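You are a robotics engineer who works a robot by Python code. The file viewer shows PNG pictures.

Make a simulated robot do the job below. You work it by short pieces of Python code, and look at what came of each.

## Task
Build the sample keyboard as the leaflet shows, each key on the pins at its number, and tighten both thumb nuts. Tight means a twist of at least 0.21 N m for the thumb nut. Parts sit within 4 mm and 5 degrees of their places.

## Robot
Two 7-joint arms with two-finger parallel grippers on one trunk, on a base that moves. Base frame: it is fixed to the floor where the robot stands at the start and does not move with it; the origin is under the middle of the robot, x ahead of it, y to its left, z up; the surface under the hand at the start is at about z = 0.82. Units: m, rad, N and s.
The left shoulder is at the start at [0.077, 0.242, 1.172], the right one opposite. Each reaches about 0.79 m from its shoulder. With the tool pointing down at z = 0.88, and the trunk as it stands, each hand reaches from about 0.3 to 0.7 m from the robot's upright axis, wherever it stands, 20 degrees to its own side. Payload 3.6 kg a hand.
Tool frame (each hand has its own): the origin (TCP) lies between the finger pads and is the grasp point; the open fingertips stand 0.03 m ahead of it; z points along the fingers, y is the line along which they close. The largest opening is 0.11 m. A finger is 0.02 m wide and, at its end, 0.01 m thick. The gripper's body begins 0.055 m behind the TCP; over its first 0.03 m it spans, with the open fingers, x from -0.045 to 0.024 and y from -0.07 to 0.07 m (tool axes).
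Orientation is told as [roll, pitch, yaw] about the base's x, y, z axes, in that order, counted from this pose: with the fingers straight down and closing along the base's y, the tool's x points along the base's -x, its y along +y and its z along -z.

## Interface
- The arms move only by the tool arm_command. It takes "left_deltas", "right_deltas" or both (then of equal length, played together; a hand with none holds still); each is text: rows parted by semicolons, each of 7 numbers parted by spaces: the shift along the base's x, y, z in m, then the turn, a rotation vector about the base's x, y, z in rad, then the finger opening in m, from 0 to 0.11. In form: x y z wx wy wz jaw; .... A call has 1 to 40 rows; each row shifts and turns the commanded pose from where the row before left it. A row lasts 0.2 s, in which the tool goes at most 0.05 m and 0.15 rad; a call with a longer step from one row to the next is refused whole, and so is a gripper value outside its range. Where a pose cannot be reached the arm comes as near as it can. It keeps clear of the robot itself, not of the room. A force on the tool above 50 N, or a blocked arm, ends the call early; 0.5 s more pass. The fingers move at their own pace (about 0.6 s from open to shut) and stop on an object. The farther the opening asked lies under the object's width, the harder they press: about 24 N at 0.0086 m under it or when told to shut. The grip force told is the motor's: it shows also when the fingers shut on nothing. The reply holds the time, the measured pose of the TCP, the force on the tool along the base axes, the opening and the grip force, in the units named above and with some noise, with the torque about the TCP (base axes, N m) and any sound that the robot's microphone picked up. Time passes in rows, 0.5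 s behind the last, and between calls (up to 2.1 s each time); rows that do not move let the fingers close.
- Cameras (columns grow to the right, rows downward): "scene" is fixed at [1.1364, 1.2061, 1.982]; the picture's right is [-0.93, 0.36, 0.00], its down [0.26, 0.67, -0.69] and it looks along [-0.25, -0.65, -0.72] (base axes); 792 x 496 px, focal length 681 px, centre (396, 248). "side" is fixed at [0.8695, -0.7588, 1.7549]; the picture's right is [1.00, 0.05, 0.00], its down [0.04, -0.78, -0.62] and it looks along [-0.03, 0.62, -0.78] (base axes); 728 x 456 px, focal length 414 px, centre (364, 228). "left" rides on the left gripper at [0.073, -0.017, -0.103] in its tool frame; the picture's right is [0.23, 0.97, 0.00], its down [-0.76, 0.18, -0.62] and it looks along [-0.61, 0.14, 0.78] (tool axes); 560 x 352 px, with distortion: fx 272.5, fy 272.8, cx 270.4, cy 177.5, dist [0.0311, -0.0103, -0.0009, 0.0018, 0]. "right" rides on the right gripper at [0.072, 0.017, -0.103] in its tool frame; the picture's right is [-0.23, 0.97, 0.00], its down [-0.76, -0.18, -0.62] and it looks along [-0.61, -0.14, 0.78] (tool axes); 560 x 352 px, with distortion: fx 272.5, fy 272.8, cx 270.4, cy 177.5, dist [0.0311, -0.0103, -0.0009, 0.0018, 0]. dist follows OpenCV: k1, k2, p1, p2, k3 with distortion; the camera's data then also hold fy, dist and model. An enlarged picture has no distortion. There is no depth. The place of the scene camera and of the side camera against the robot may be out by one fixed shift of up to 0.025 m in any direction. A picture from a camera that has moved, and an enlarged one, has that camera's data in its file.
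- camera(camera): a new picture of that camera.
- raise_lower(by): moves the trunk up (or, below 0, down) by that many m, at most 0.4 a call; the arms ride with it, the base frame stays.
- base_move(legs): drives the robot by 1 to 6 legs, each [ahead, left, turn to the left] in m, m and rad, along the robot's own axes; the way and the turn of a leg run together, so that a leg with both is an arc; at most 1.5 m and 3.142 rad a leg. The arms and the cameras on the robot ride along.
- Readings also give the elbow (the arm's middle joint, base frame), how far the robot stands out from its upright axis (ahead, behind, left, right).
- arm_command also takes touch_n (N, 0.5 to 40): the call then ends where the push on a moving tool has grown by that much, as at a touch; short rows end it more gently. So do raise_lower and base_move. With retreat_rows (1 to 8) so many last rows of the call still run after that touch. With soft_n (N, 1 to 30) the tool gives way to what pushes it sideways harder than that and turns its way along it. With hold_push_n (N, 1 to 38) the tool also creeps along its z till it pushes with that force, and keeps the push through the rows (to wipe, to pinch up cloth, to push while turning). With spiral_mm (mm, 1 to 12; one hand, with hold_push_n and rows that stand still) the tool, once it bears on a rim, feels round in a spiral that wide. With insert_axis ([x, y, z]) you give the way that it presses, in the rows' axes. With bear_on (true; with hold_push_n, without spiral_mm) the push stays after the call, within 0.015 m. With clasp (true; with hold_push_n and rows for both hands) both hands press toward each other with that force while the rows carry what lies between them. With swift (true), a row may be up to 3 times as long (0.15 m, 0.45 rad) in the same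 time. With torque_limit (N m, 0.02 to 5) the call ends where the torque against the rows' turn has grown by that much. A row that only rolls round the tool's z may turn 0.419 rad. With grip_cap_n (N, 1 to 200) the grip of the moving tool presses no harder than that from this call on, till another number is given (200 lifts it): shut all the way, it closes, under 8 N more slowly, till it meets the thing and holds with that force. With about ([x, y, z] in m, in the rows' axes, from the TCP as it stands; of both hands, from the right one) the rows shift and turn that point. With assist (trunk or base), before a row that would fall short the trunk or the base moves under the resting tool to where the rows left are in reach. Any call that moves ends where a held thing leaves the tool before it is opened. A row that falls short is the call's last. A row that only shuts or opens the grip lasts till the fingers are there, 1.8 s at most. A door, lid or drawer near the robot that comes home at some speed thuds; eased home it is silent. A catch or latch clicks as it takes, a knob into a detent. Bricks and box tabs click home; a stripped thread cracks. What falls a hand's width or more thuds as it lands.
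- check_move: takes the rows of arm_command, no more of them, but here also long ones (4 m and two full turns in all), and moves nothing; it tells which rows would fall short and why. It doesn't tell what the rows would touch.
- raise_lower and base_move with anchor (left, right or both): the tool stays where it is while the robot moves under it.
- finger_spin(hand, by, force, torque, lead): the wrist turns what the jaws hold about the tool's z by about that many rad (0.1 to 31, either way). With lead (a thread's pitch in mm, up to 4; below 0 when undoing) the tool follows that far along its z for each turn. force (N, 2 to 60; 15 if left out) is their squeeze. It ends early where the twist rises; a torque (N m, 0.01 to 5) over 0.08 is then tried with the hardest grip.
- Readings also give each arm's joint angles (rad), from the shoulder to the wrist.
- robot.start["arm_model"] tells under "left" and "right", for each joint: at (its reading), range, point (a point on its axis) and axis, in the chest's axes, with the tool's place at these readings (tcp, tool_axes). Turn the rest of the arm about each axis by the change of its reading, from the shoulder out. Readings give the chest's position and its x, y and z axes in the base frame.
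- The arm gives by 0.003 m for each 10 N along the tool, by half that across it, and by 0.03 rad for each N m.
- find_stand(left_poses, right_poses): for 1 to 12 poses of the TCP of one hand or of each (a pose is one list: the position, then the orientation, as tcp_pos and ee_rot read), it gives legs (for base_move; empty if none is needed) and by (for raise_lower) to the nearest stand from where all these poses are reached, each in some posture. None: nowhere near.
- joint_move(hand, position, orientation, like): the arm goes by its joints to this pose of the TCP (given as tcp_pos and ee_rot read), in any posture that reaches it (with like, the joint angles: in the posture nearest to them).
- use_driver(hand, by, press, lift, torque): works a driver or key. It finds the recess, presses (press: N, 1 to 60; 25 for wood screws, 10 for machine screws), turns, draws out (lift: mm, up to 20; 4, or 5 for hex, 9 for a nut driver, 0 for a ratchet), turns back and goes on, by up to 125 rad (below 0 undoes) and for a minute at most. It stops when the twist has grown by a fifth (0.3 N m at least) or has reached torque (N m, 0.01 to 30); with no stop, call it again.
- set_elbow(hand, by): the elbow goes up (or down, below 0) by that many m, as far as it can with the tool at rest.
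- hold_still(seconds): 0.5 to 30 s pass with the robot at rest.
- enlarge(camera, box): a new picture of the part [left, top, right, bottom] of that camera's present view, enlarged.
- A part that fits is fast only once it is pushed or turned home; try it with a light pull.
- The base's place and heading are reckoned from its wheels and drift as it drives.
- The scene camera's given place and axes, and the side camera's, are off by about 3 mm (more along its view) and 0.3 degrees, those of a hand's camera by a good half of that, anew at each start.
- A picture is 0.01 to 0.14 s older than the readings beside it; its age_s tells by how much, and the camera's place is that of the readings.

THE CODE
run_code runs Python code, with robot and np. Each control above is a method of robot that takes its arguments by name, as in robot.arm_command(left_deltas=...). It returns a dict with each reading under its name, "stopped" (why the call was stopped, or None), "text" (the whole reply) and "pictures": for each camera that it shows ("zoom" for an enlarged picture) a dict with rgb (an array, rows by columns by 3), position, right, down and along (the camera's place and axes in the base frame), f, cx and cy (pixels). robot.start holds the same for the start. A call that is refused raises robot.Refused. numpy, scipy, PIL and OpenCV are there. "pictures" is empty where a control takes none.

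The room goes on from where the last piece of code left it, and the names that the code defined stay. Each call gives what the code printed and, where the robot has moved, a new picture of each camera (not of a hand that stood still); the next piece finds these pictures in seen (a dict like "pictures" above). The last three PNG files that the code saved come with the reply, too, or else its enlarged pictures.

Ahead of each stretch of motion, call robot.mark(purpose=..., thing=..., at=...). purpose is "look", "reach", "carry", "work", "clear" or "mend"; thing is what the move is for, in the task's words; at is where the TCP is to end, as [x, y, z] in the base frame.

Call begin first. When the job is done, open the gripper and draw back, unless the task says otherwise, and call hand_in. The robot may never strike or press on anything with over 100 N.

Request:
begin()

```text
The code runs in /workdir/runs/start0.
time_s: 0.0
left_tcp_pos: [0.4444, 0.2963, 1.1928]
left_ee_rot: [0.001, 0.001, 0.001]
left_wrist_force: [0.5, -0.4, -0.9]
left_torque: [0.0, -0.01, -0.01]
left_finger_gap: 0.1101
left_finger_force: 0.0
left_joint angles: [2.546, 0.932, -1.962, 1.763, 2.861, -2.203, 1.564]
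left_elbow: [0.2274, 0.4763, 1.3147]
right_tcp_pos: [0.4083, -0.0405, 1.1712]
right_ee_rot: [-0.002, -0.001, -0.002]
right_wrist_force: [0.1, 0.2, -0.5]
right_torque: [0.02, 0.02, 0.0]
right_finger_gap: 0.11
right_finger_force: 0.1
right_joint angles: [2.304, 0.34, -1.635, 1.735, -1.663, 1.969, -2.398]
right_elbow: [0.3329, -0.3167, 1.3382]
trunk travel left (down, up): [-0.288, 0.475]
robot x, y, heading: [0.0003, 0.0008, 0.003]
stands out: [0.496, 0.27, 0.55, 0.375]
chest position: [0.058, 0.0002, 1.1741]
chest axes: [[0.9873, 0.0, -0.159], [0.0, 1.0, -0.0001], [0.159, 0.0001, 0.9873]]
at 0 s; pictures: scene, right, left, side
```

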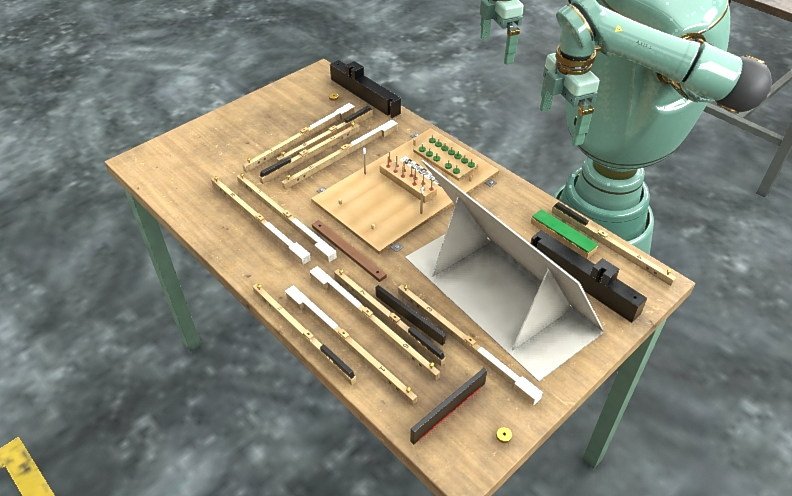

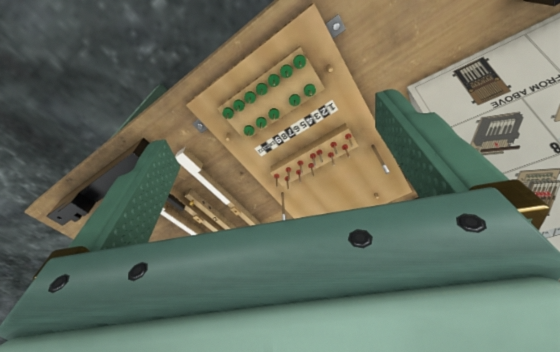

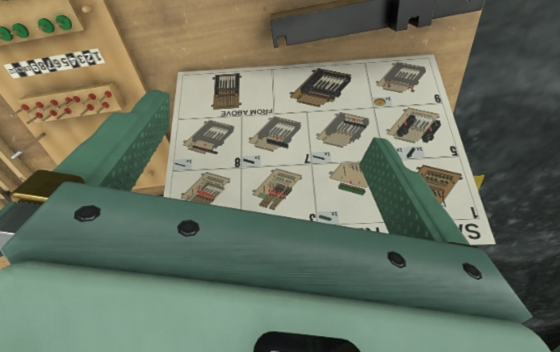

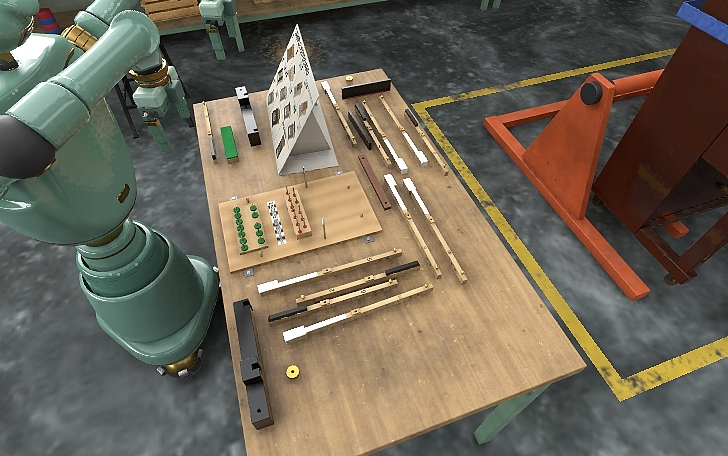

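```python
from PIL import Image
import cv2, os
print(os.getcwd())
print(robot.start.keys())
def save(p,name):
    Image.fromarray(p['rgb']).save(name)
r=robot.enlarge(camera='left',box=[160,50,500,250])
print(r['text'])
print({k:v for k,v in r['pictures']['zoom'].items() if k!='rgb'}, r['pictures']['zoom']['rgb'].shape)
Image.fromarray(r['pictures']['zoom']['rgb'][::-1,::-1]).save('leaf.png')
print(robot.start['arm_model'])
```

```text
/workdir/runs/start0
dict_keys(['stopped', 'text', 'time_s', 'left_tcp_pos', 'left_ee_rot', 'left_wrist_force', 'left_torque', 'left_finger_gap', 'left_finger_force', 'left_joint angles', 'left_elbow', 'right_tcp_pos', 'right_ee_rot', 'right_wrist_force', 'right_torque', 'right_finger_gap', 'right_finger_force', 'right_joint angles', 'right_elbow', 'trunk travel left (down, up)', 'robot x, y, heading', 'stands out', 'chest position', 'chest axes', 'pictures', 'arm_model'])
1.67 times; it has an f, cx and cy of its own
{'position': array([0.3716, 0.2785, 1.2974]), 'right': array([-2.288e-01,  9.735e-01,  1.000e-04]), 'down': array([0.7607, 0.1788, 0.6239]), 'along': array([ 0.6074,  0.1429, -0.7815]), 'f': 455.6, 'cx': 184.0, 'cy': 220.0, 'age_s': 0.016} (350, 560, 3)
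{'left': {'at': [2.54696, 0.93218, -1.96227, 1.76296, 2.8599, -2.20208, 1.56434], 'range': [[-1.15192, 2.96706], [-0.40143, 2.56563], [-2.56563, 2.56563], [0.03491, 2.51327], [-2.86234, 2.86234], [-2.86234, 2.86234], [-3.00197, 3.00197]], 'point': [[0.0193, 0.1735, 0.0002], [0.0193, 0.2416, 0.0002], [0.0506, 0.3167, 0.0465], [0.1448, 0.476, 0.1661], [0.2187, 0.4319, 0.21], [0.3469, 0.296, 0.2687], [0.3556, 0.296, 0.2144]], 'axis': [[0.0, -1.0, -0.0001], [-0.8286, -0.0001, 0.5598], [-0.3337, -0.8029, -0.494], [0.5944, 0.2275, -0.7713], [-0.6544, 0.6942, -0.2996], [-0.9342, -0.0064, 0.3566], [-0.1585, -0.0004, 0.9874]], 'slides': [False, False, False, False, False, False, False], 'tcp': [0.377, 0.296, 0.0811], 'tool_axes': [[-0.9874, -0.0007, -0.1585], [-0.0008, 1.0, 0.0003], [0.1585, 0.0004, -0.9874]]}, 'right': {'at': [2.30331, 0.33947, -1.63502, 1.73521, -1.66278, 1.96925, -2.39773], 'range': [[-1.15192, 2.96706], [-0.40143, 2.56563], [-2.56563, 2.56563], [0.03491, 2.51327], [-2.86234, 2.86234], [-2.86234, 2.86234], [-3.00197, 3.00197]], 'point': [[0.0193, -0.1738, 0.0002], [0.0193, -0.2419, 0.0002], [0.0849, -0.273, 0.0592], [0.2464, -0.3183, 0.2021], [0.2838, -0.2329, 0.2275], [0.3173, -0.0404, 0.241], [0.3261, -0.0404, 0.1867]], 'axis': [[0.0, -1.0, -0.0001], [0.6691, 0.0001, -0.7431], [0.7007, -0.3331, 0.6309], [-0.6519, 0.0604, 0.7559], [0.1714, 0.9828, 0.0693], [-0.4994, 0.6374, -0.5868], [0.159, 0.0004, -0.9873]], 'slides': [False, False, False, False, False, False, False], 'tcp': [0.3475, -0.0403, 0.0534], 'tool_axes': [[-0.9873, 0.0, -0.159], [-0.0001, 1.0, 0.0004], [0.159, 0.0004, -0.9873]]}}
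at 0 s; pictures: leaf.png
```

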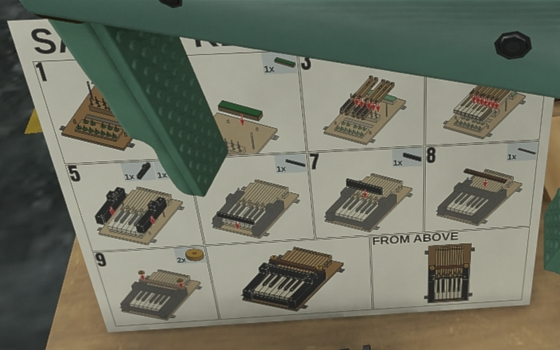

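```python
def zoom(cam,box,name=None,flip=False,scale=1):
    r=robot.enlarge(camera=cam,box=box)
    p=r['pictures']['zoom']
    im=p['rgb']
    if flip: im=im[::-1,::-1]
    if scale!=1: im=cv2.resize(np.ascontiguousarray(im),None,fx=scale,fy=scale,interpolation=cv2.INTER_CUBIC)
    if name: Image.fromarray(im).save(name)
    return p
def tile(cam,boxes,name,flip=False,cols=2):
    ims=[]
    ps=[]
    for b in boxes:
        p=zoom(cam,b); ps.append(p)
        im=p['rgb']
        if flip: im=im[::-1,::-1]
        ims.append(im)
    h=max(i.shape[0] for i in ims); w=max(i.shape[1] for i in ims)
    rows=(len(ims)+cols-1)//cols
    out=np.zeros((rows*h,cols*w,3),np.uint8)
    for k,i in enumerate(ims):
        out[(k//cols)*h:(k//cols)*h+i.shape[0],(k%cols)*w:(k%cols)*w+i.shape[1]]=i
    Image.fromarray(out).save(name)
    return ps
ps=tile('left',[[390,155,483,213],[305,160,398,218],[235,160,328,218],[160,160,253,218]],'a.png',flip=True)
ps=tile('left',[[370,103,463,161],[300,103,393,161],[233,108,326,166],[165,112,258,170]],'b.png',flip=True)
ps=tile('left',[[358,53,451,111],[273,58,366,116],[183,63,276,121],[390,190,500,258]],'c.png',flip=True)
```

```text
at 0 s; pictures: a.png, b.png, c.png
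```

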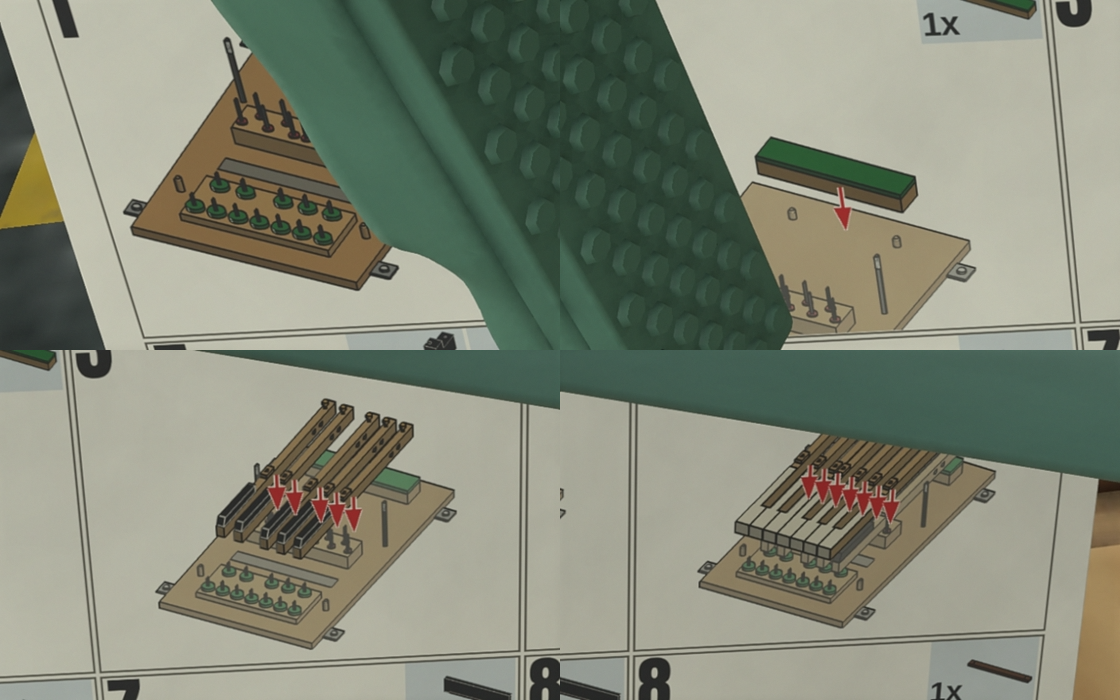

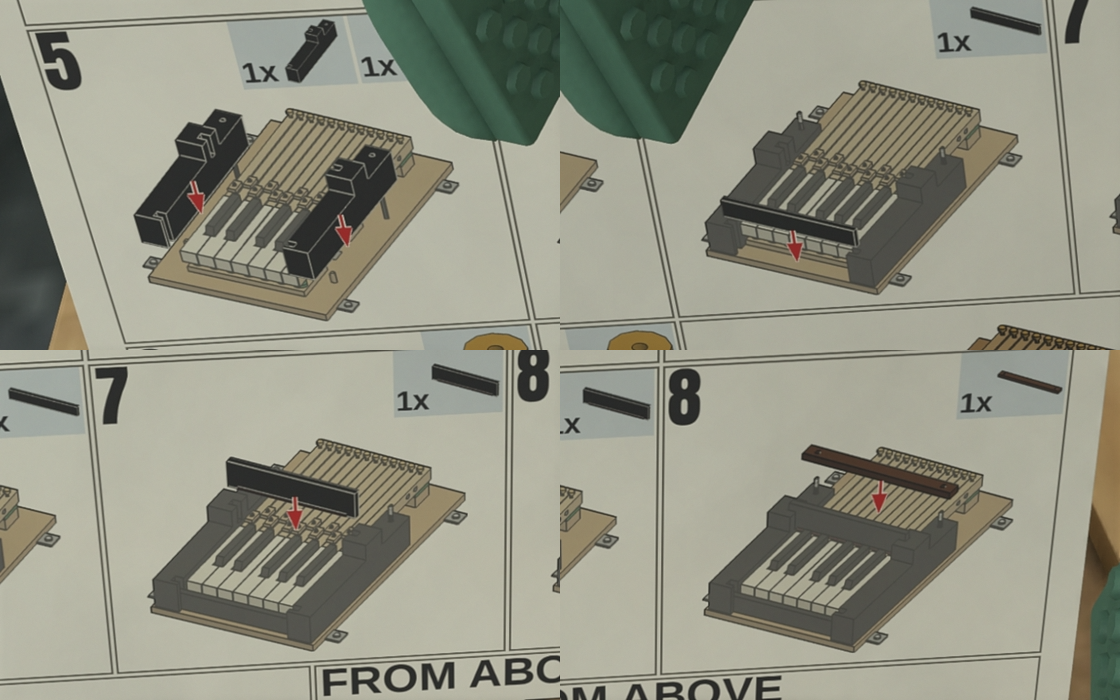

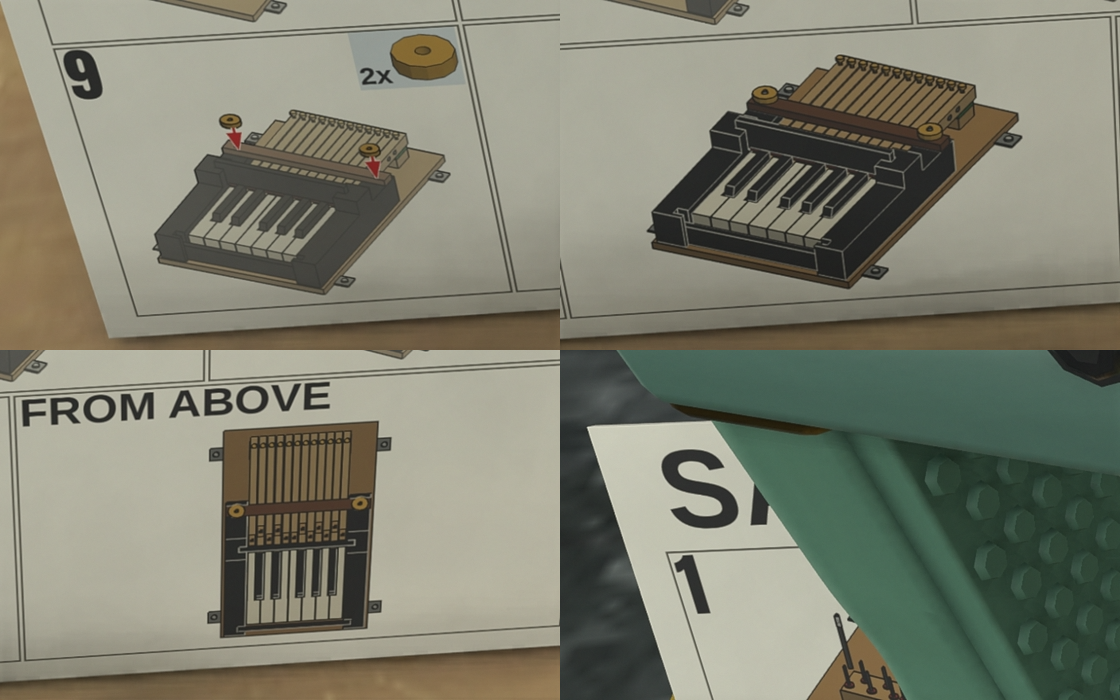

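```python
S0=robot.start['pictures']
for k,p in S0.items(): print(k,{a:(np.round(b,4).tolist() if isinstance(b,np.ndarray) else b) for a,b in p.items() if a!='rgb'})
ps=tile('side',[[230,20,411,134],[210,150,391,264],[245,235,445,360],[320,65,480,165]],'a.png')
ps=tile('side',[[190,80,311,166],[220,290,381,436],[350,150,490,290],[260,20,350,180]],'b.png')
ps=tile('scene',[[300,120,510,252],[200,95,410,227],[240,250,470,410],[510,190,700,330]],'c.png')
```

```text
scene {'position': [1.1364, 1.2061, 1.982], 'right': [-0.9318, 0.3631, 0.0], 'down': [0.2612, 0.6703, -0.6946], 'along': [-0.2522, -0.6472, -0.7194], 'f': 681.4, 'cx': 396.0, 'cy': 248.0, 'age_s': 0.084}
right {'position': [0.3389, -0.0223, 1.2765], 'right': [0.2269, 0.9739, 0.0003], 'down': [0.7611, -0.1776, 0.624], 'along': [0.6077, -0.1414, -0.7815], 'f': 272.5, 'cx': 270.4, 'cy': 177.5, 'fy': 272.8, 'dist': [0.0311, -0.0103, -0.0009, 0.0018, 0.0], 'model': 'radial', 'age_s': 0.041}
left {'position': [0.3716, 0.2785, 1.2974], 'right': [-0.2288, 0.9735, 0.0001], 'down': [0.7607, 0.1788, 0.6239], 'along': [0.6074, 0.1429, -0.7815], 'f': 272.5, 'cx': 270.4, 'cy': 177.5, 'fy': 272.8, 'dist': [0.0311, -0.0103, -0.0009, 0.0018, 0.0], 'model': 'radial', 'age_s': 0.016}
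side {'position': [0.8695, -0.7588, 1.7549], 'right': [0.9985, 0.0539, 0.0], 'down': [0.0422, -0.7822, -0.6215], 'along': [-0.0335, 0.6206, -0.7834], 'f': 413.6, 'cx': 364.0, 'cy': 228.0, 'age_s': 0.097}
at 0 s; pictures: a.png, b.png, c.png
```

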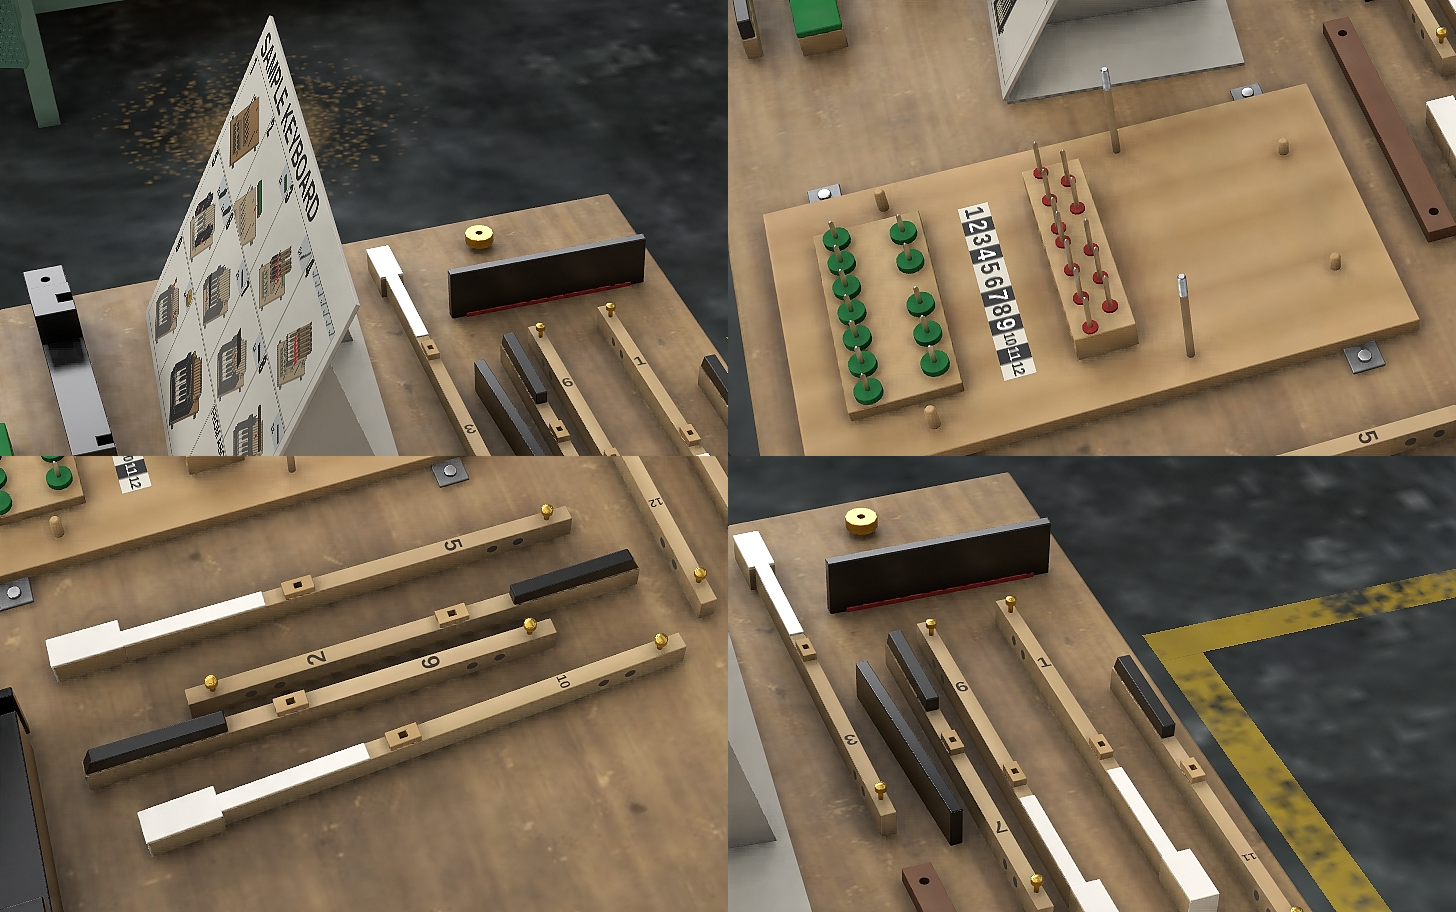

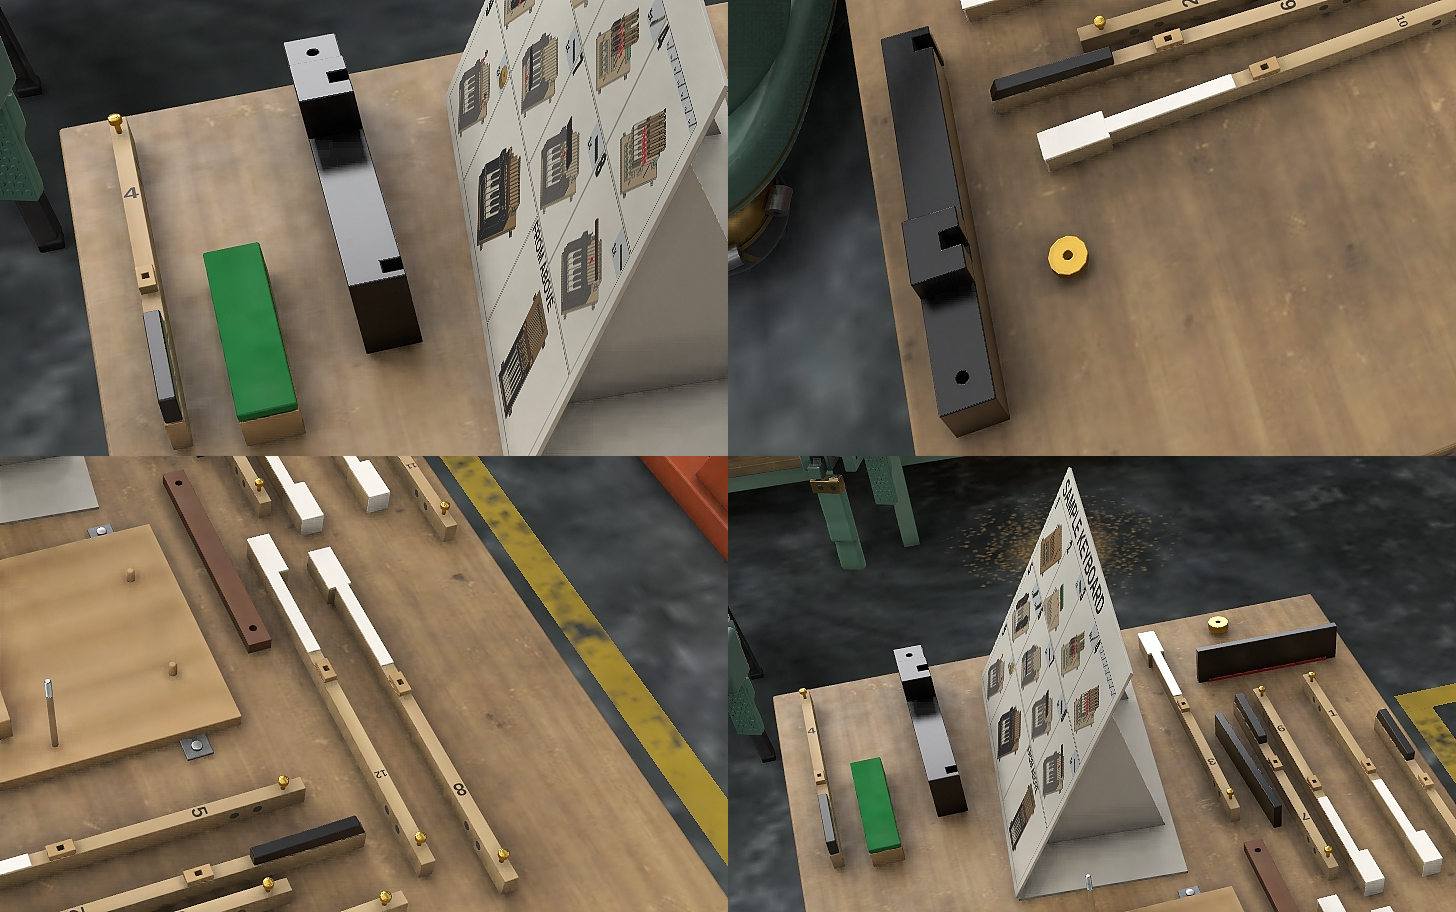

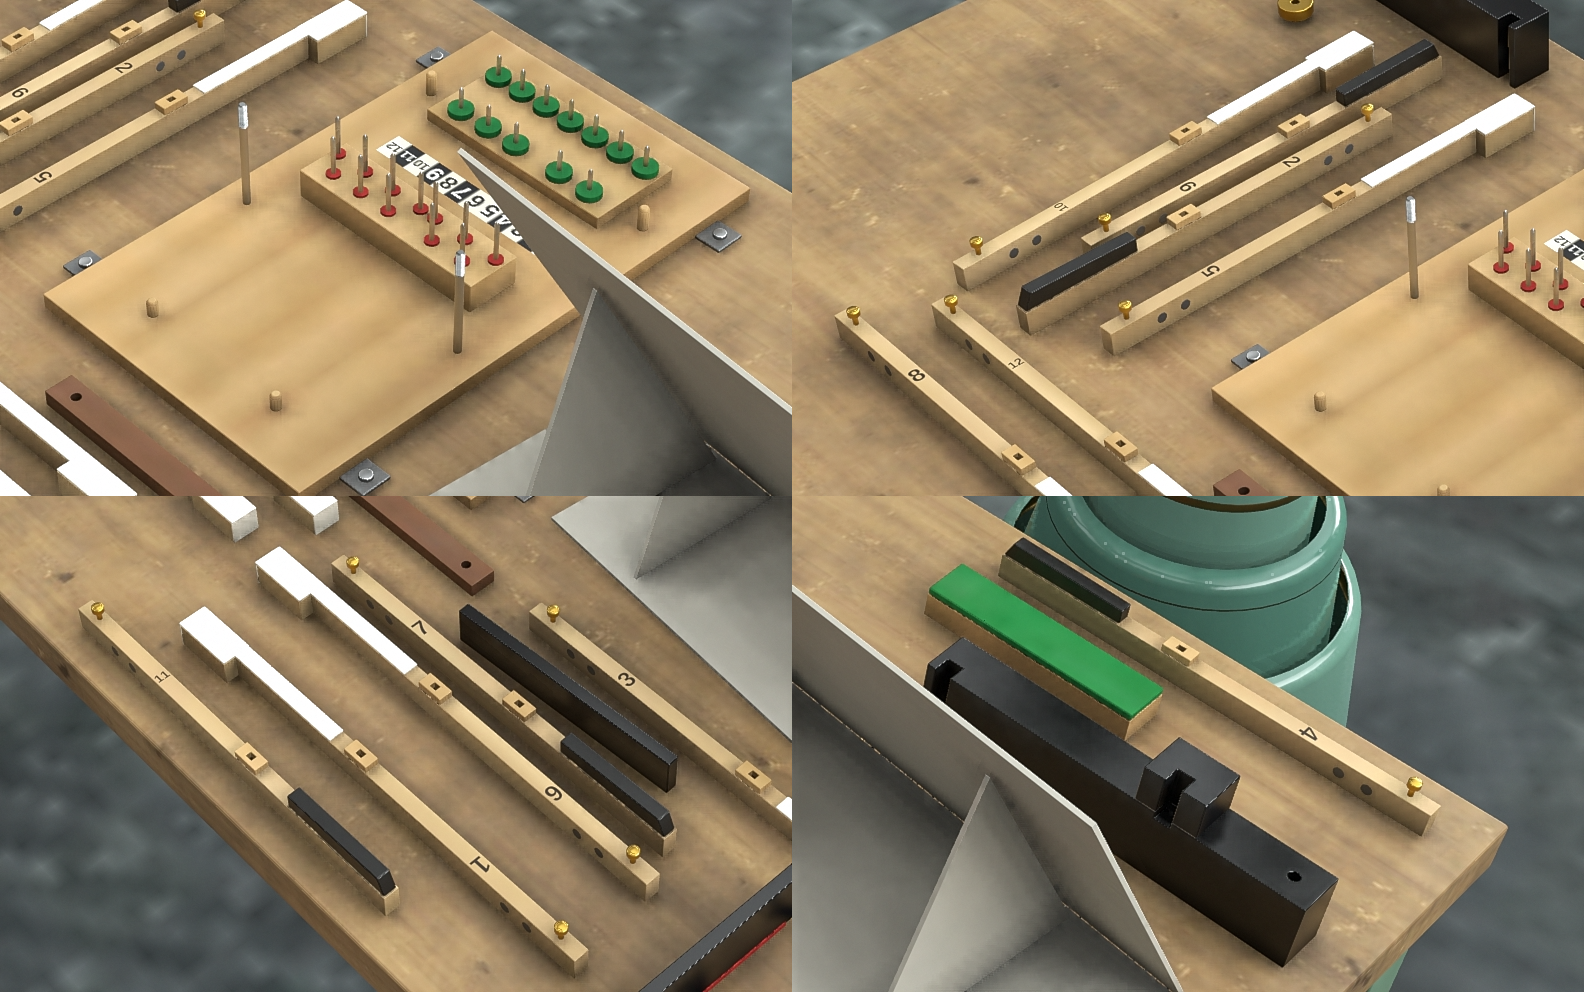

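```python
import time, pickle
SZ={'scene':(792,496),'side':(728,456),'left':(560,352),'right':(560,352)}
def mosaic(cam,box,Z=6):
    W,H=SZ[cam]
    tw,th=int(W/Z),int(H/Z)
    x0,y0,x1,y1=box
    base=None; tiles=[]
    xs=list(range(x0,x1-4,tw-4)); ys=list(range(y0,y1-4,th-4))
    for y in ys:
        for x in xs:
            xx=min(x,W-tw); yy=min(y,H-th)
            p=zoom(cam,[xx,yy,xx+tw,yy+th]); tiles.append(p)
    return tiles
t=time.time()
p=zoom('side',[300,150,421,226]); print({k:v for k,v in p.items() if k!='rgb'},p['rgb'].shape,time.time()-t)
p=zoom('scene',[300,150,432,232]); print({k:v for k,v in p.items() if k!='rgb'},p['rgb'].shape,time.time()-t)
p=zoom('right',[220,50,313,108]); print({k:v for k,v in p.items() if k!='rgb'},p['rgb'].shape,time.time()-t)
```

```text
{'position': array([ 0.8695, -0.7588,  1.7549]), 'right': array([0.9985, 0.0539, 0.    ]), 'down': array([ 0.0422, -0.7822, -0.6215]), 'along': array([-0.0335,  0.6206, -0.7834]), 'f': 2481.7, 'cx': 385.0, 'cy': 468.0, 'age_s': 0.097} (456, 728, 3) 1.4537665843963623
{'position': array([1.1364, 1.2061, 1.982 ]), 'right': array([-0.9318,  0.3631,  0.    ]), 'down': array([ 0.2612,  0.6703, -0.6946]), 'along': array([-0.2522, -0.6472, -0.7194]), 'f': 4088.2, 'cx': 576.0, 'cy': 590.0, 'age_s': 0.084} (496, 792, 3) 3.062657356262207
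{'position': array([ 0.3389, -0.0223,  1.2765]), 'right': array([2.269e-01, 9.739e-01, 3.000e-04]), 'down': array([ 0.7611, -0.1776,  0.624 ]), 'along': array([ 0.6077, -0.1414, -0.7815]), 'f': 1646.3, 'cx': 303.7, 'cy': 765.5, 'age_s': 0.041} (350, 560, 3) 4.1140947341918945
at 0 s; pictures: 027_zoom.png, 028_zoom.png, 029_zoom.png
```

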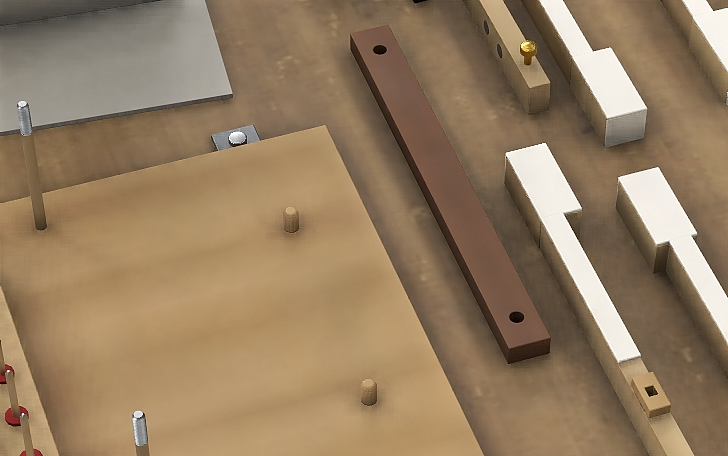

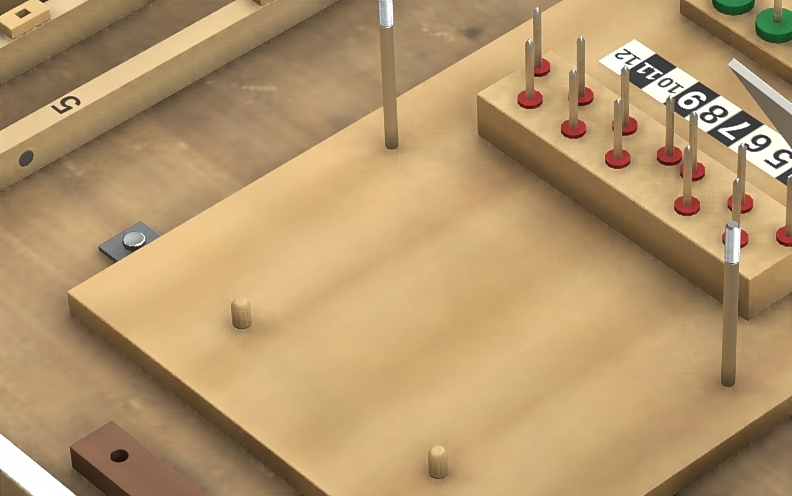

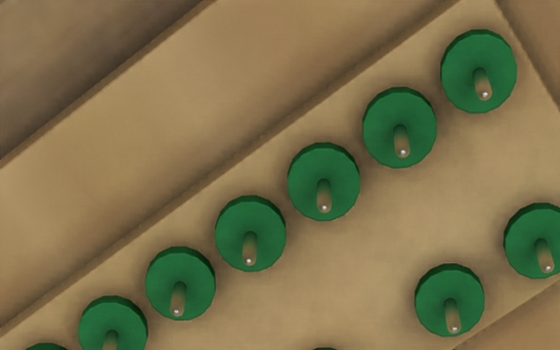

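```python
lib = r'''
import numpy as np, cv2, pickle
from PIL import Image
from scipy.spatial.transform import Rotation as Rot
SZ={'scene':(792,496),'side':(728,456),'left':(560,352),'right':(560,352)}
class Cam:
    # pinhole, continuous pixel coords: array index i has centre i+0.5
    def __init__(s,img,pos,R,f,cx,cy):
        s.img=img; s.pos=np.array(pos,float); 
        U,_,Vt=np.linalg.svd(np.array(R,float)); s.R=U@Vt   # rows right, down, along
        s.f=f; s.cx=cx; s.cy=cy
    def proj(s,P):
        P=np.asarray(P,float); q=(P-s.pos)@s.R.T
        return np.stack([s.f*q[...,0]/q[...,2]+s.cx, s.f*q[...,1]/q[...,2]+s.cy],-1)
    def ray(s,uv):
        uv=np.asarray(uv,float)
        d=np.stack([(uv[...,0]-s.cx)/s.f,(uv[...,1]-s.cy)/s.f,np.ones(uv.shape[:-1])],-1)@s.R
        return d/np.linalg.norm(d,axis=-1,keepdims=True)
    def atz(s,uv,z):
        d=s.ray(uv); t=(z-s.pos[2])/d[...,2]
        return s.pos+d*np.asarray(t)[...,None]
    def moved(s,dp,rv):
        return Cam(s.img,s.pos+dp,s.R@Rot.from_rotvec(rv).as_matrix().T,s.f,s.cx,s.cy)
    def ortho(s,O,ex,ey,w,h,res):
        # picture of the plane through O; columns along ex, rows along ey, O at centre
        a=(np.arange(w)+0.5-w/2)*res; b=(np.arange(h)+0.5-h/2)*res
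        P=np.asarray(O)+a[None,:,None]*np.asarray(ex)+b[:,None,None]*np.asarray(ey)
        uv=(s.proj(P)-0.5).astype(np.float32)
        return cv2.remap(s.img,uv[...,0],uv[...,1],cv2.INTER_CUBIC)
def camof(p):
    img=p['rgb']; f=p['f']; cx=p['cx']; cy=p['cy']
    if p.get('dist') is not None:
        K=np.array([[f,0,cx-0.5],[0,p['fy'],cy-0.5],[0,0,1]]); K2=np.array([[f,0,cx-0.5],[0,f,cy-0.5],[0,0,1]])
        img=cv2.undistort(img,K,np.array(p['dist']),None,K2)
    return Cam(img,p['position'],[p['right'],p['down'],p['along']],f,cx,cy)
def stitch(tiles,f=None):
    f=f or np.median([t['f'] for t in tiles])
    lo=np.array([1e9,1e9]); hi=-lo
    for t in tiles:
        h,w=t['rgb'].shape[:2]; k=f/t['f']
        lo=np.minimum(lo,[-t['cx']*k,-t['cy']*k]); hi=np.maximum(hi,[(w-t['cx'])*k,(h-t['cy'])*k])
    lo=np.floor(lo); W,H=np.ceil(hi-lo).astype(int)
    acc=np.zeros((H,W,3),np.float32); wt=np.zeros((H,W),np.float32)
    for t in tiles:
        h,w=t['rgb'].shape[:2]; k=f/t['f']
        M=np.array([[k,0,(0.5-t['cx'])*k-lo[0]-0.5],[0,k,(0.5-t['cy'])*k-lo[1]-0.5]])
        wx=np.minimum(np.arange(w)+1,w-np.arange(w)); wy=np.minimum(np.arange(h)+1,h-np.arange(h))
        ww=np.minimum(np.minimum(wx[None],wy[:,None]),12).astype(np.float32)**2
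        im=cv2.warpAffine(t['rgb'].astype(np.float32),M,(W,H),flags=cv2.INTER_CUBIC,borderMode=cv2.BORDER_REPLICATE)
        m=cv2.warpAffine(ww,M,(W,H),flags=cv2.INTER_LINEAR)
        acc+=im*m[...,None]; wt+=m
    img=np.clip(acc/np.maximum(wt,1e-6)[...,None],0,255).astype(np.uint8)
    t=tiles[0]
    R=np.mean([[t['right'],t['down'],t['along']] for t in tiles],0)
    return Cam(img,np.mean([t['position'] for t in tiles],0),R,f,-lo[0],-lo[1])
def tri(obs):
    A=np.zeros((3,3)); b=np.zeros(3)
    for c,uv in obs:
        d=c.ray(uv); M=np.eye(3)-np.outer(d,d); A+=M; b+=M@c.pos
    P=np.linalg.solve(A,b)
    return P,[float(np.linalg.norm(np.cross(P-c.pos,c.ray(uv)))) for c,uv in obs]
def crop(c,box,scale=1,grid=50,gamma=1.0):
    x0,y0,x1,y1=[int(v) for v in box]
    img=c.img if hasattr(c,'img') else c
    M=np.array([[1,0,-x0],[0,1,-y0]],float)
    im=cv2.warpAffine(img,M,(x1-x0,y1-y0))
    if gamma!=1: im=(255*(im/255.)**gamma).astype(np.uint8)
    im=cv2.resize(im,None,fx=scale,fy=scale,interpolation=cv2.INTER_CUBIC)
    if grid:
        for x in range((x0//grid+1)*grid,x1,grid):
            X=int((x-x0)*scale); cv2.line(im,(X,0),(X,8),(0,255,255),1); cv2.putText(im,str(x),(X-14,20),0,0.4,(0,255,255),1)
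        for y in range((y0//grid+1)*grid,y1,grid):
            Y=int((y-y0)*scale); cv2.line(im,(0,Y),(8,Y),(0,255,255),1); cv2.putText(im,str(y),(10,Y+4),0,0.4,(0,255,255),1)
    return im
def grid_ims(ims,cols):
    h=max(i.shape[0] for i in ims); w=max(i.shape[1] for i in ims)
    rows=(len(ims)+cols-1)//cols
    out=np.zeros((rows*h,cols*w,3),np.uint8)
    for k,i in enumerate(ims):
        out[(k//cols)*h:(k//cols)*h+i.shape[0],(k%cols)*w:(k%cols)*w+i.shape[1]]=i
    return out
def png(im,name): Image.fromarray(im).save(name)
'''
open('lib.py','w').write(lib); exec(lib)
t=time.time()
Tside=mosaic('side',[185,15,595,456]); print(len(Tside),time.time()-t)
Cside=stitch(Tside); print(Cside.img.shape)
png(cv2.resize(Cside.img,None,fx=0.4,fy=0.4,interpolation=cv2.INTER_AREA),'a.png')
```

```text
28 34.799091815948486
(2646, 2834, 3)
at 0 s; pictures: a.png
```

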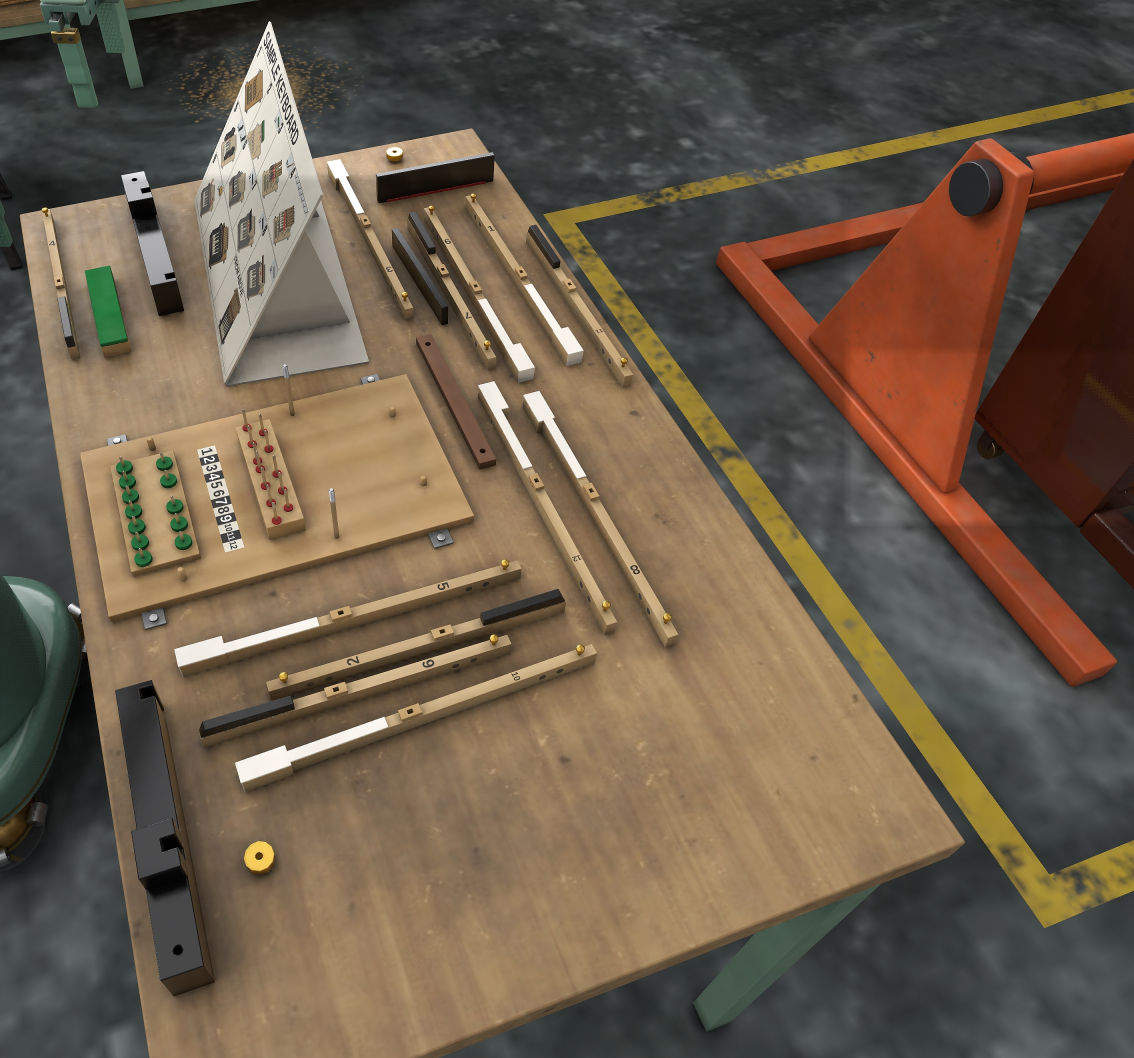

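```python
t=time.time()
Tscene=mosaic('scene',[100,50,700,496]); print(len(Tscene),time.time()-t)
Cscene=stitch(Tscene); print(Cscene.img.shape)
png(cv2.resize(Cscene.img,None,fx=0.4,fy=0.4,interpolation=cv2.INTER_AREA),'a.png')
```

```text
30 37.99607014656067
(2678, 3864, 3)
at 0 s; pictures: a.png
```

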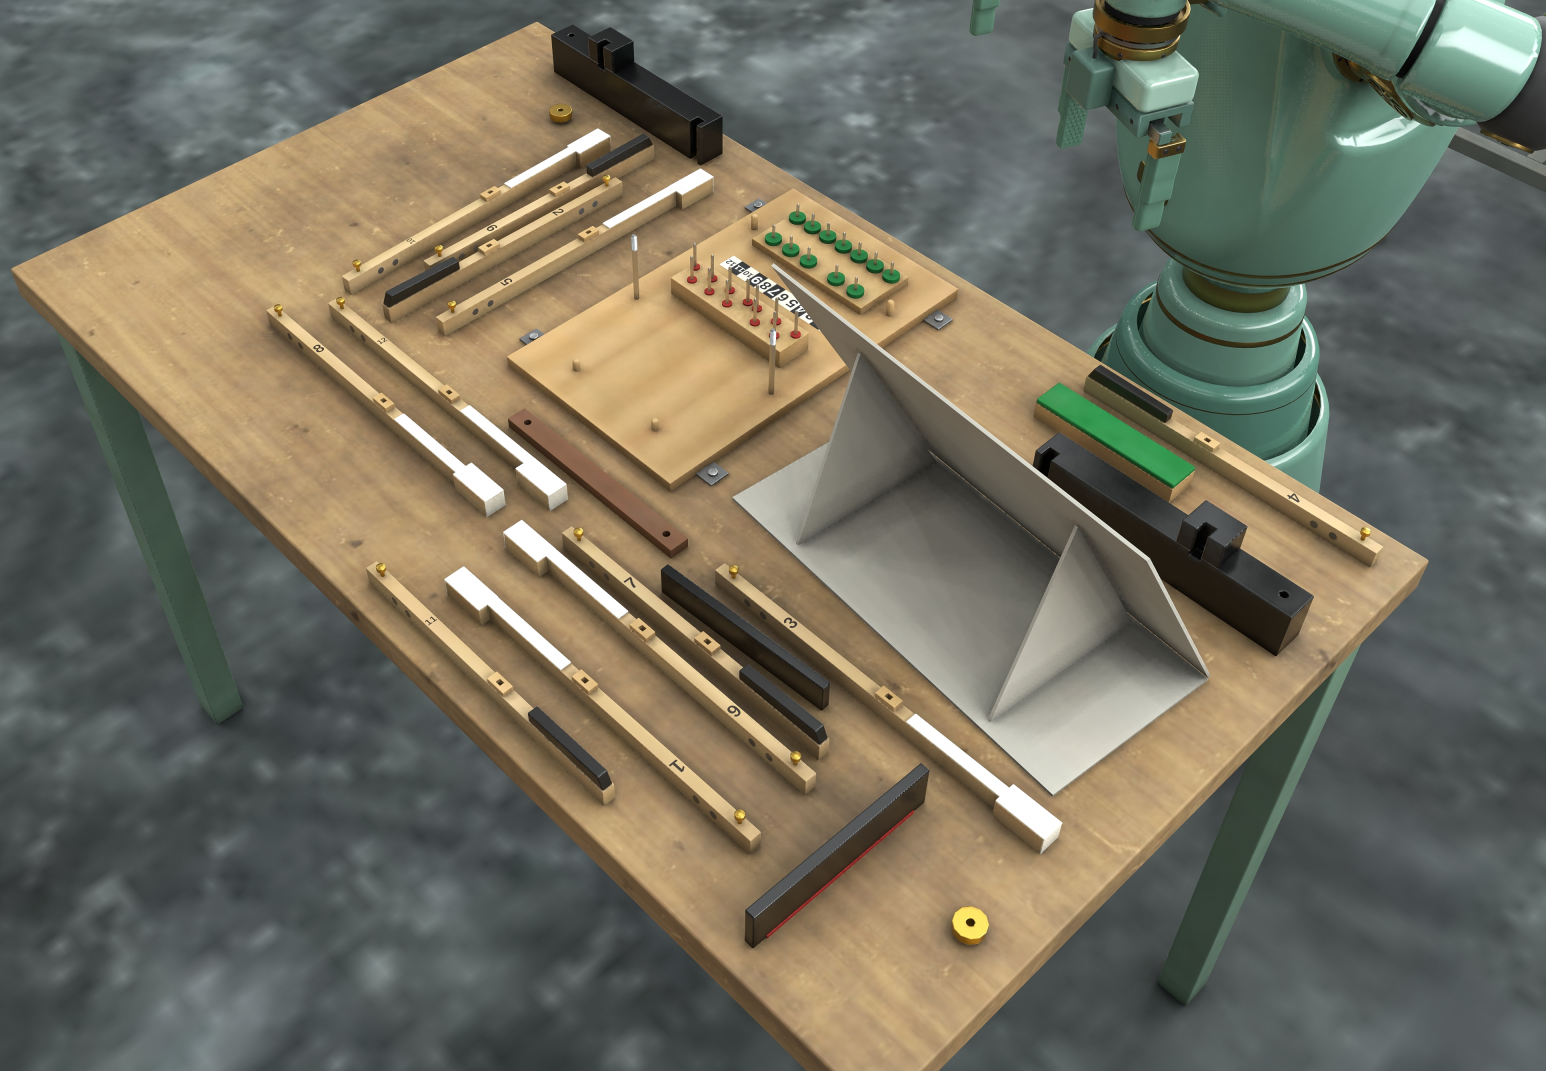

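```python
t=time.time()
Tr=mosaic('right',[30,0,430,250]); print(len(Tr),time.time()-t)
Cr0=stitch(Tr); print(Cr0.img.shape)
Tl=mosaic('left',[0,0,180,200]); print(len(Tl),time.time()-t)
Cl0=stitch(Tl); print(Cl0.img.shape)
png(cv2.resize(Cr0.img,None,fx=0.6,fy=0.6,interpolation=cv2.INTER_AREA),'a.png')
png(Cl0.img,'b.png')
pickle.dump((Tside,Tscene,Tr,Tl),open('tiles0.pkl','wb'))
```

```text
25 23.8939688205719
(1651, 2694, 3)
8 50.59939098358154
(1324, 1095, 3)
at 0 s; pictures: a.png, b.png
```

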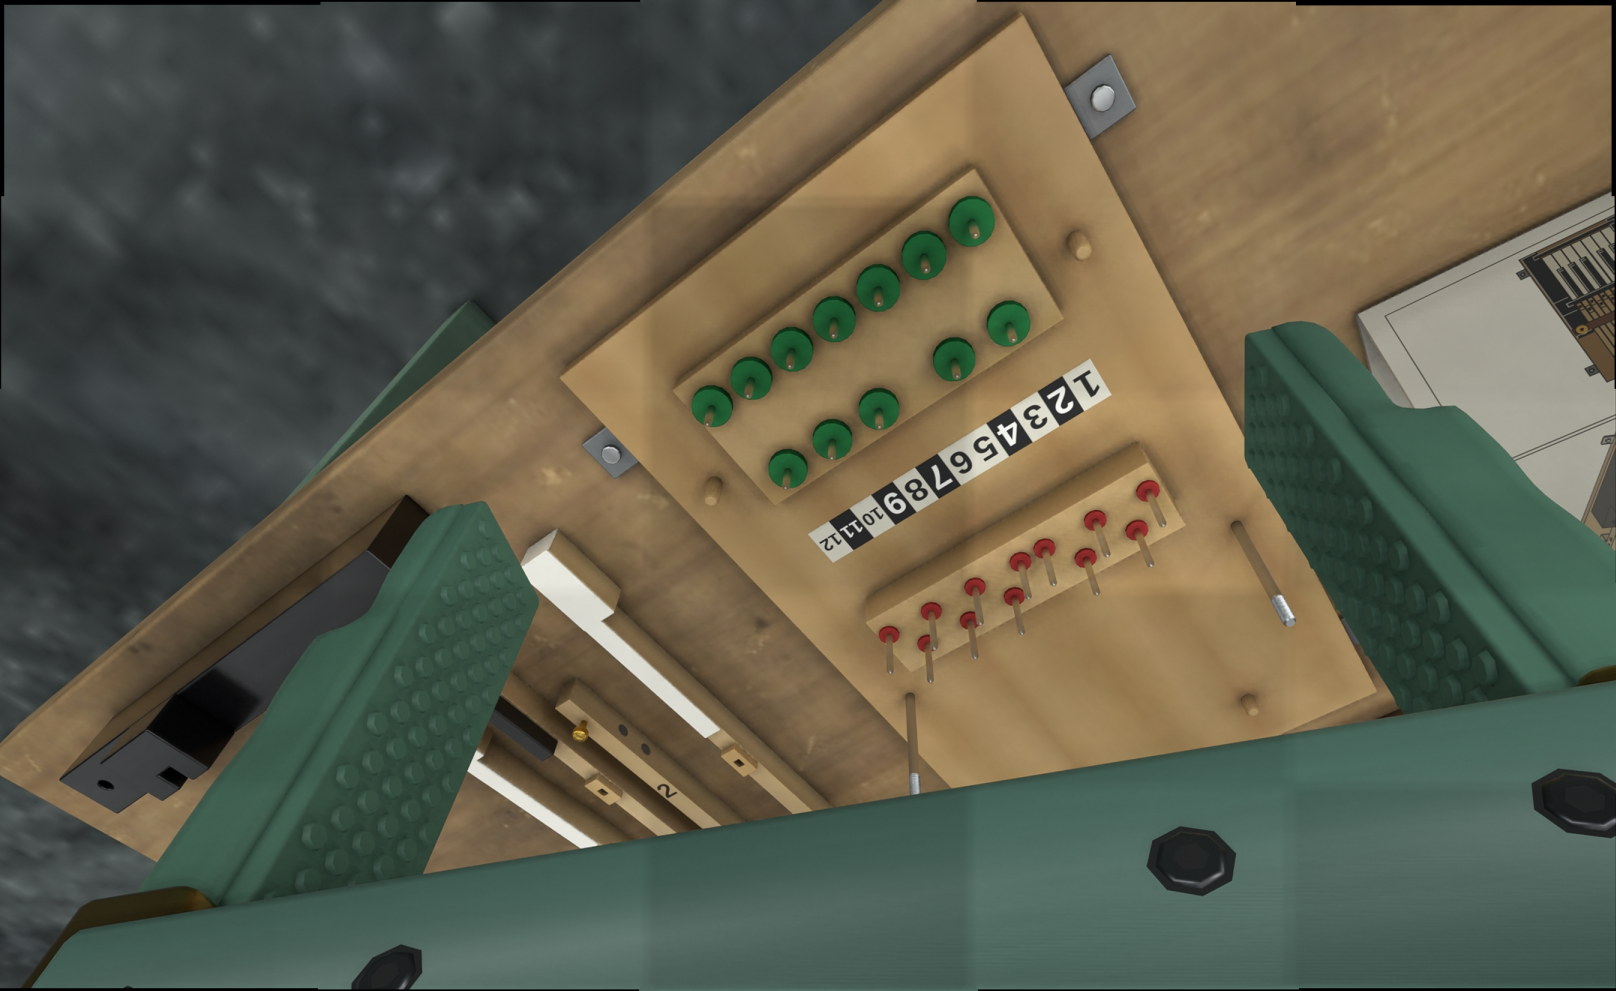

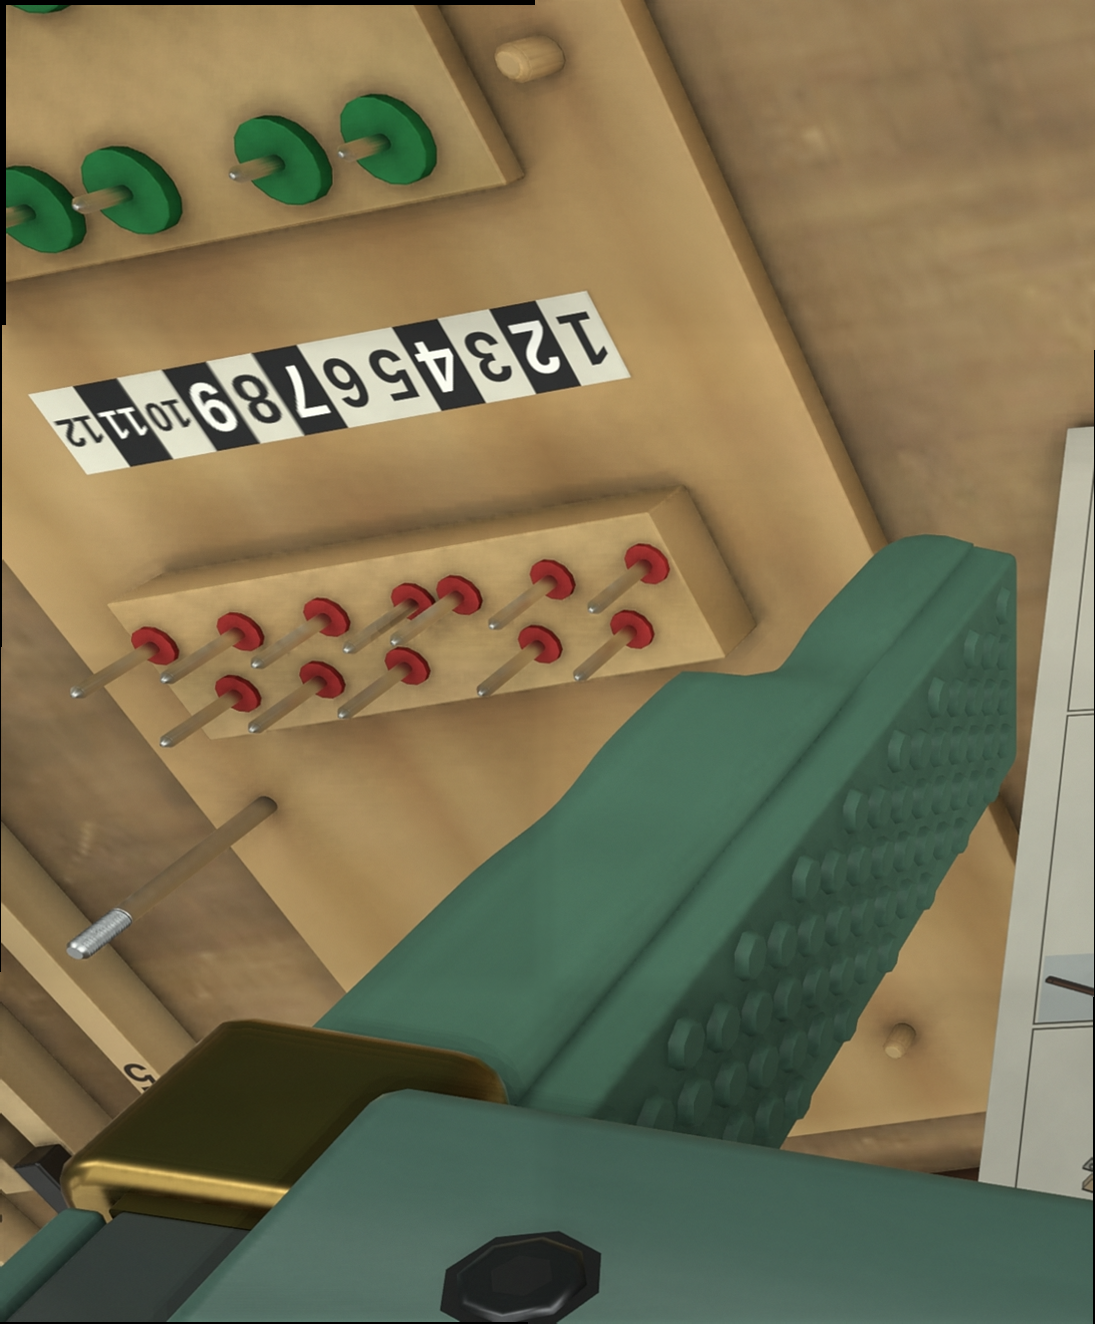

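```python
png(crop(Cside,[170,880,1230,1600],1.5),'a.png')
png(crop(Cscene,[1240,440,2420,1240],1.35),'b.png')
png(crop(Cr0,[900,0,2350,1350],1),'c.png')
```

```text
at 0 s; pictures: a.png, b.png, c.png
```

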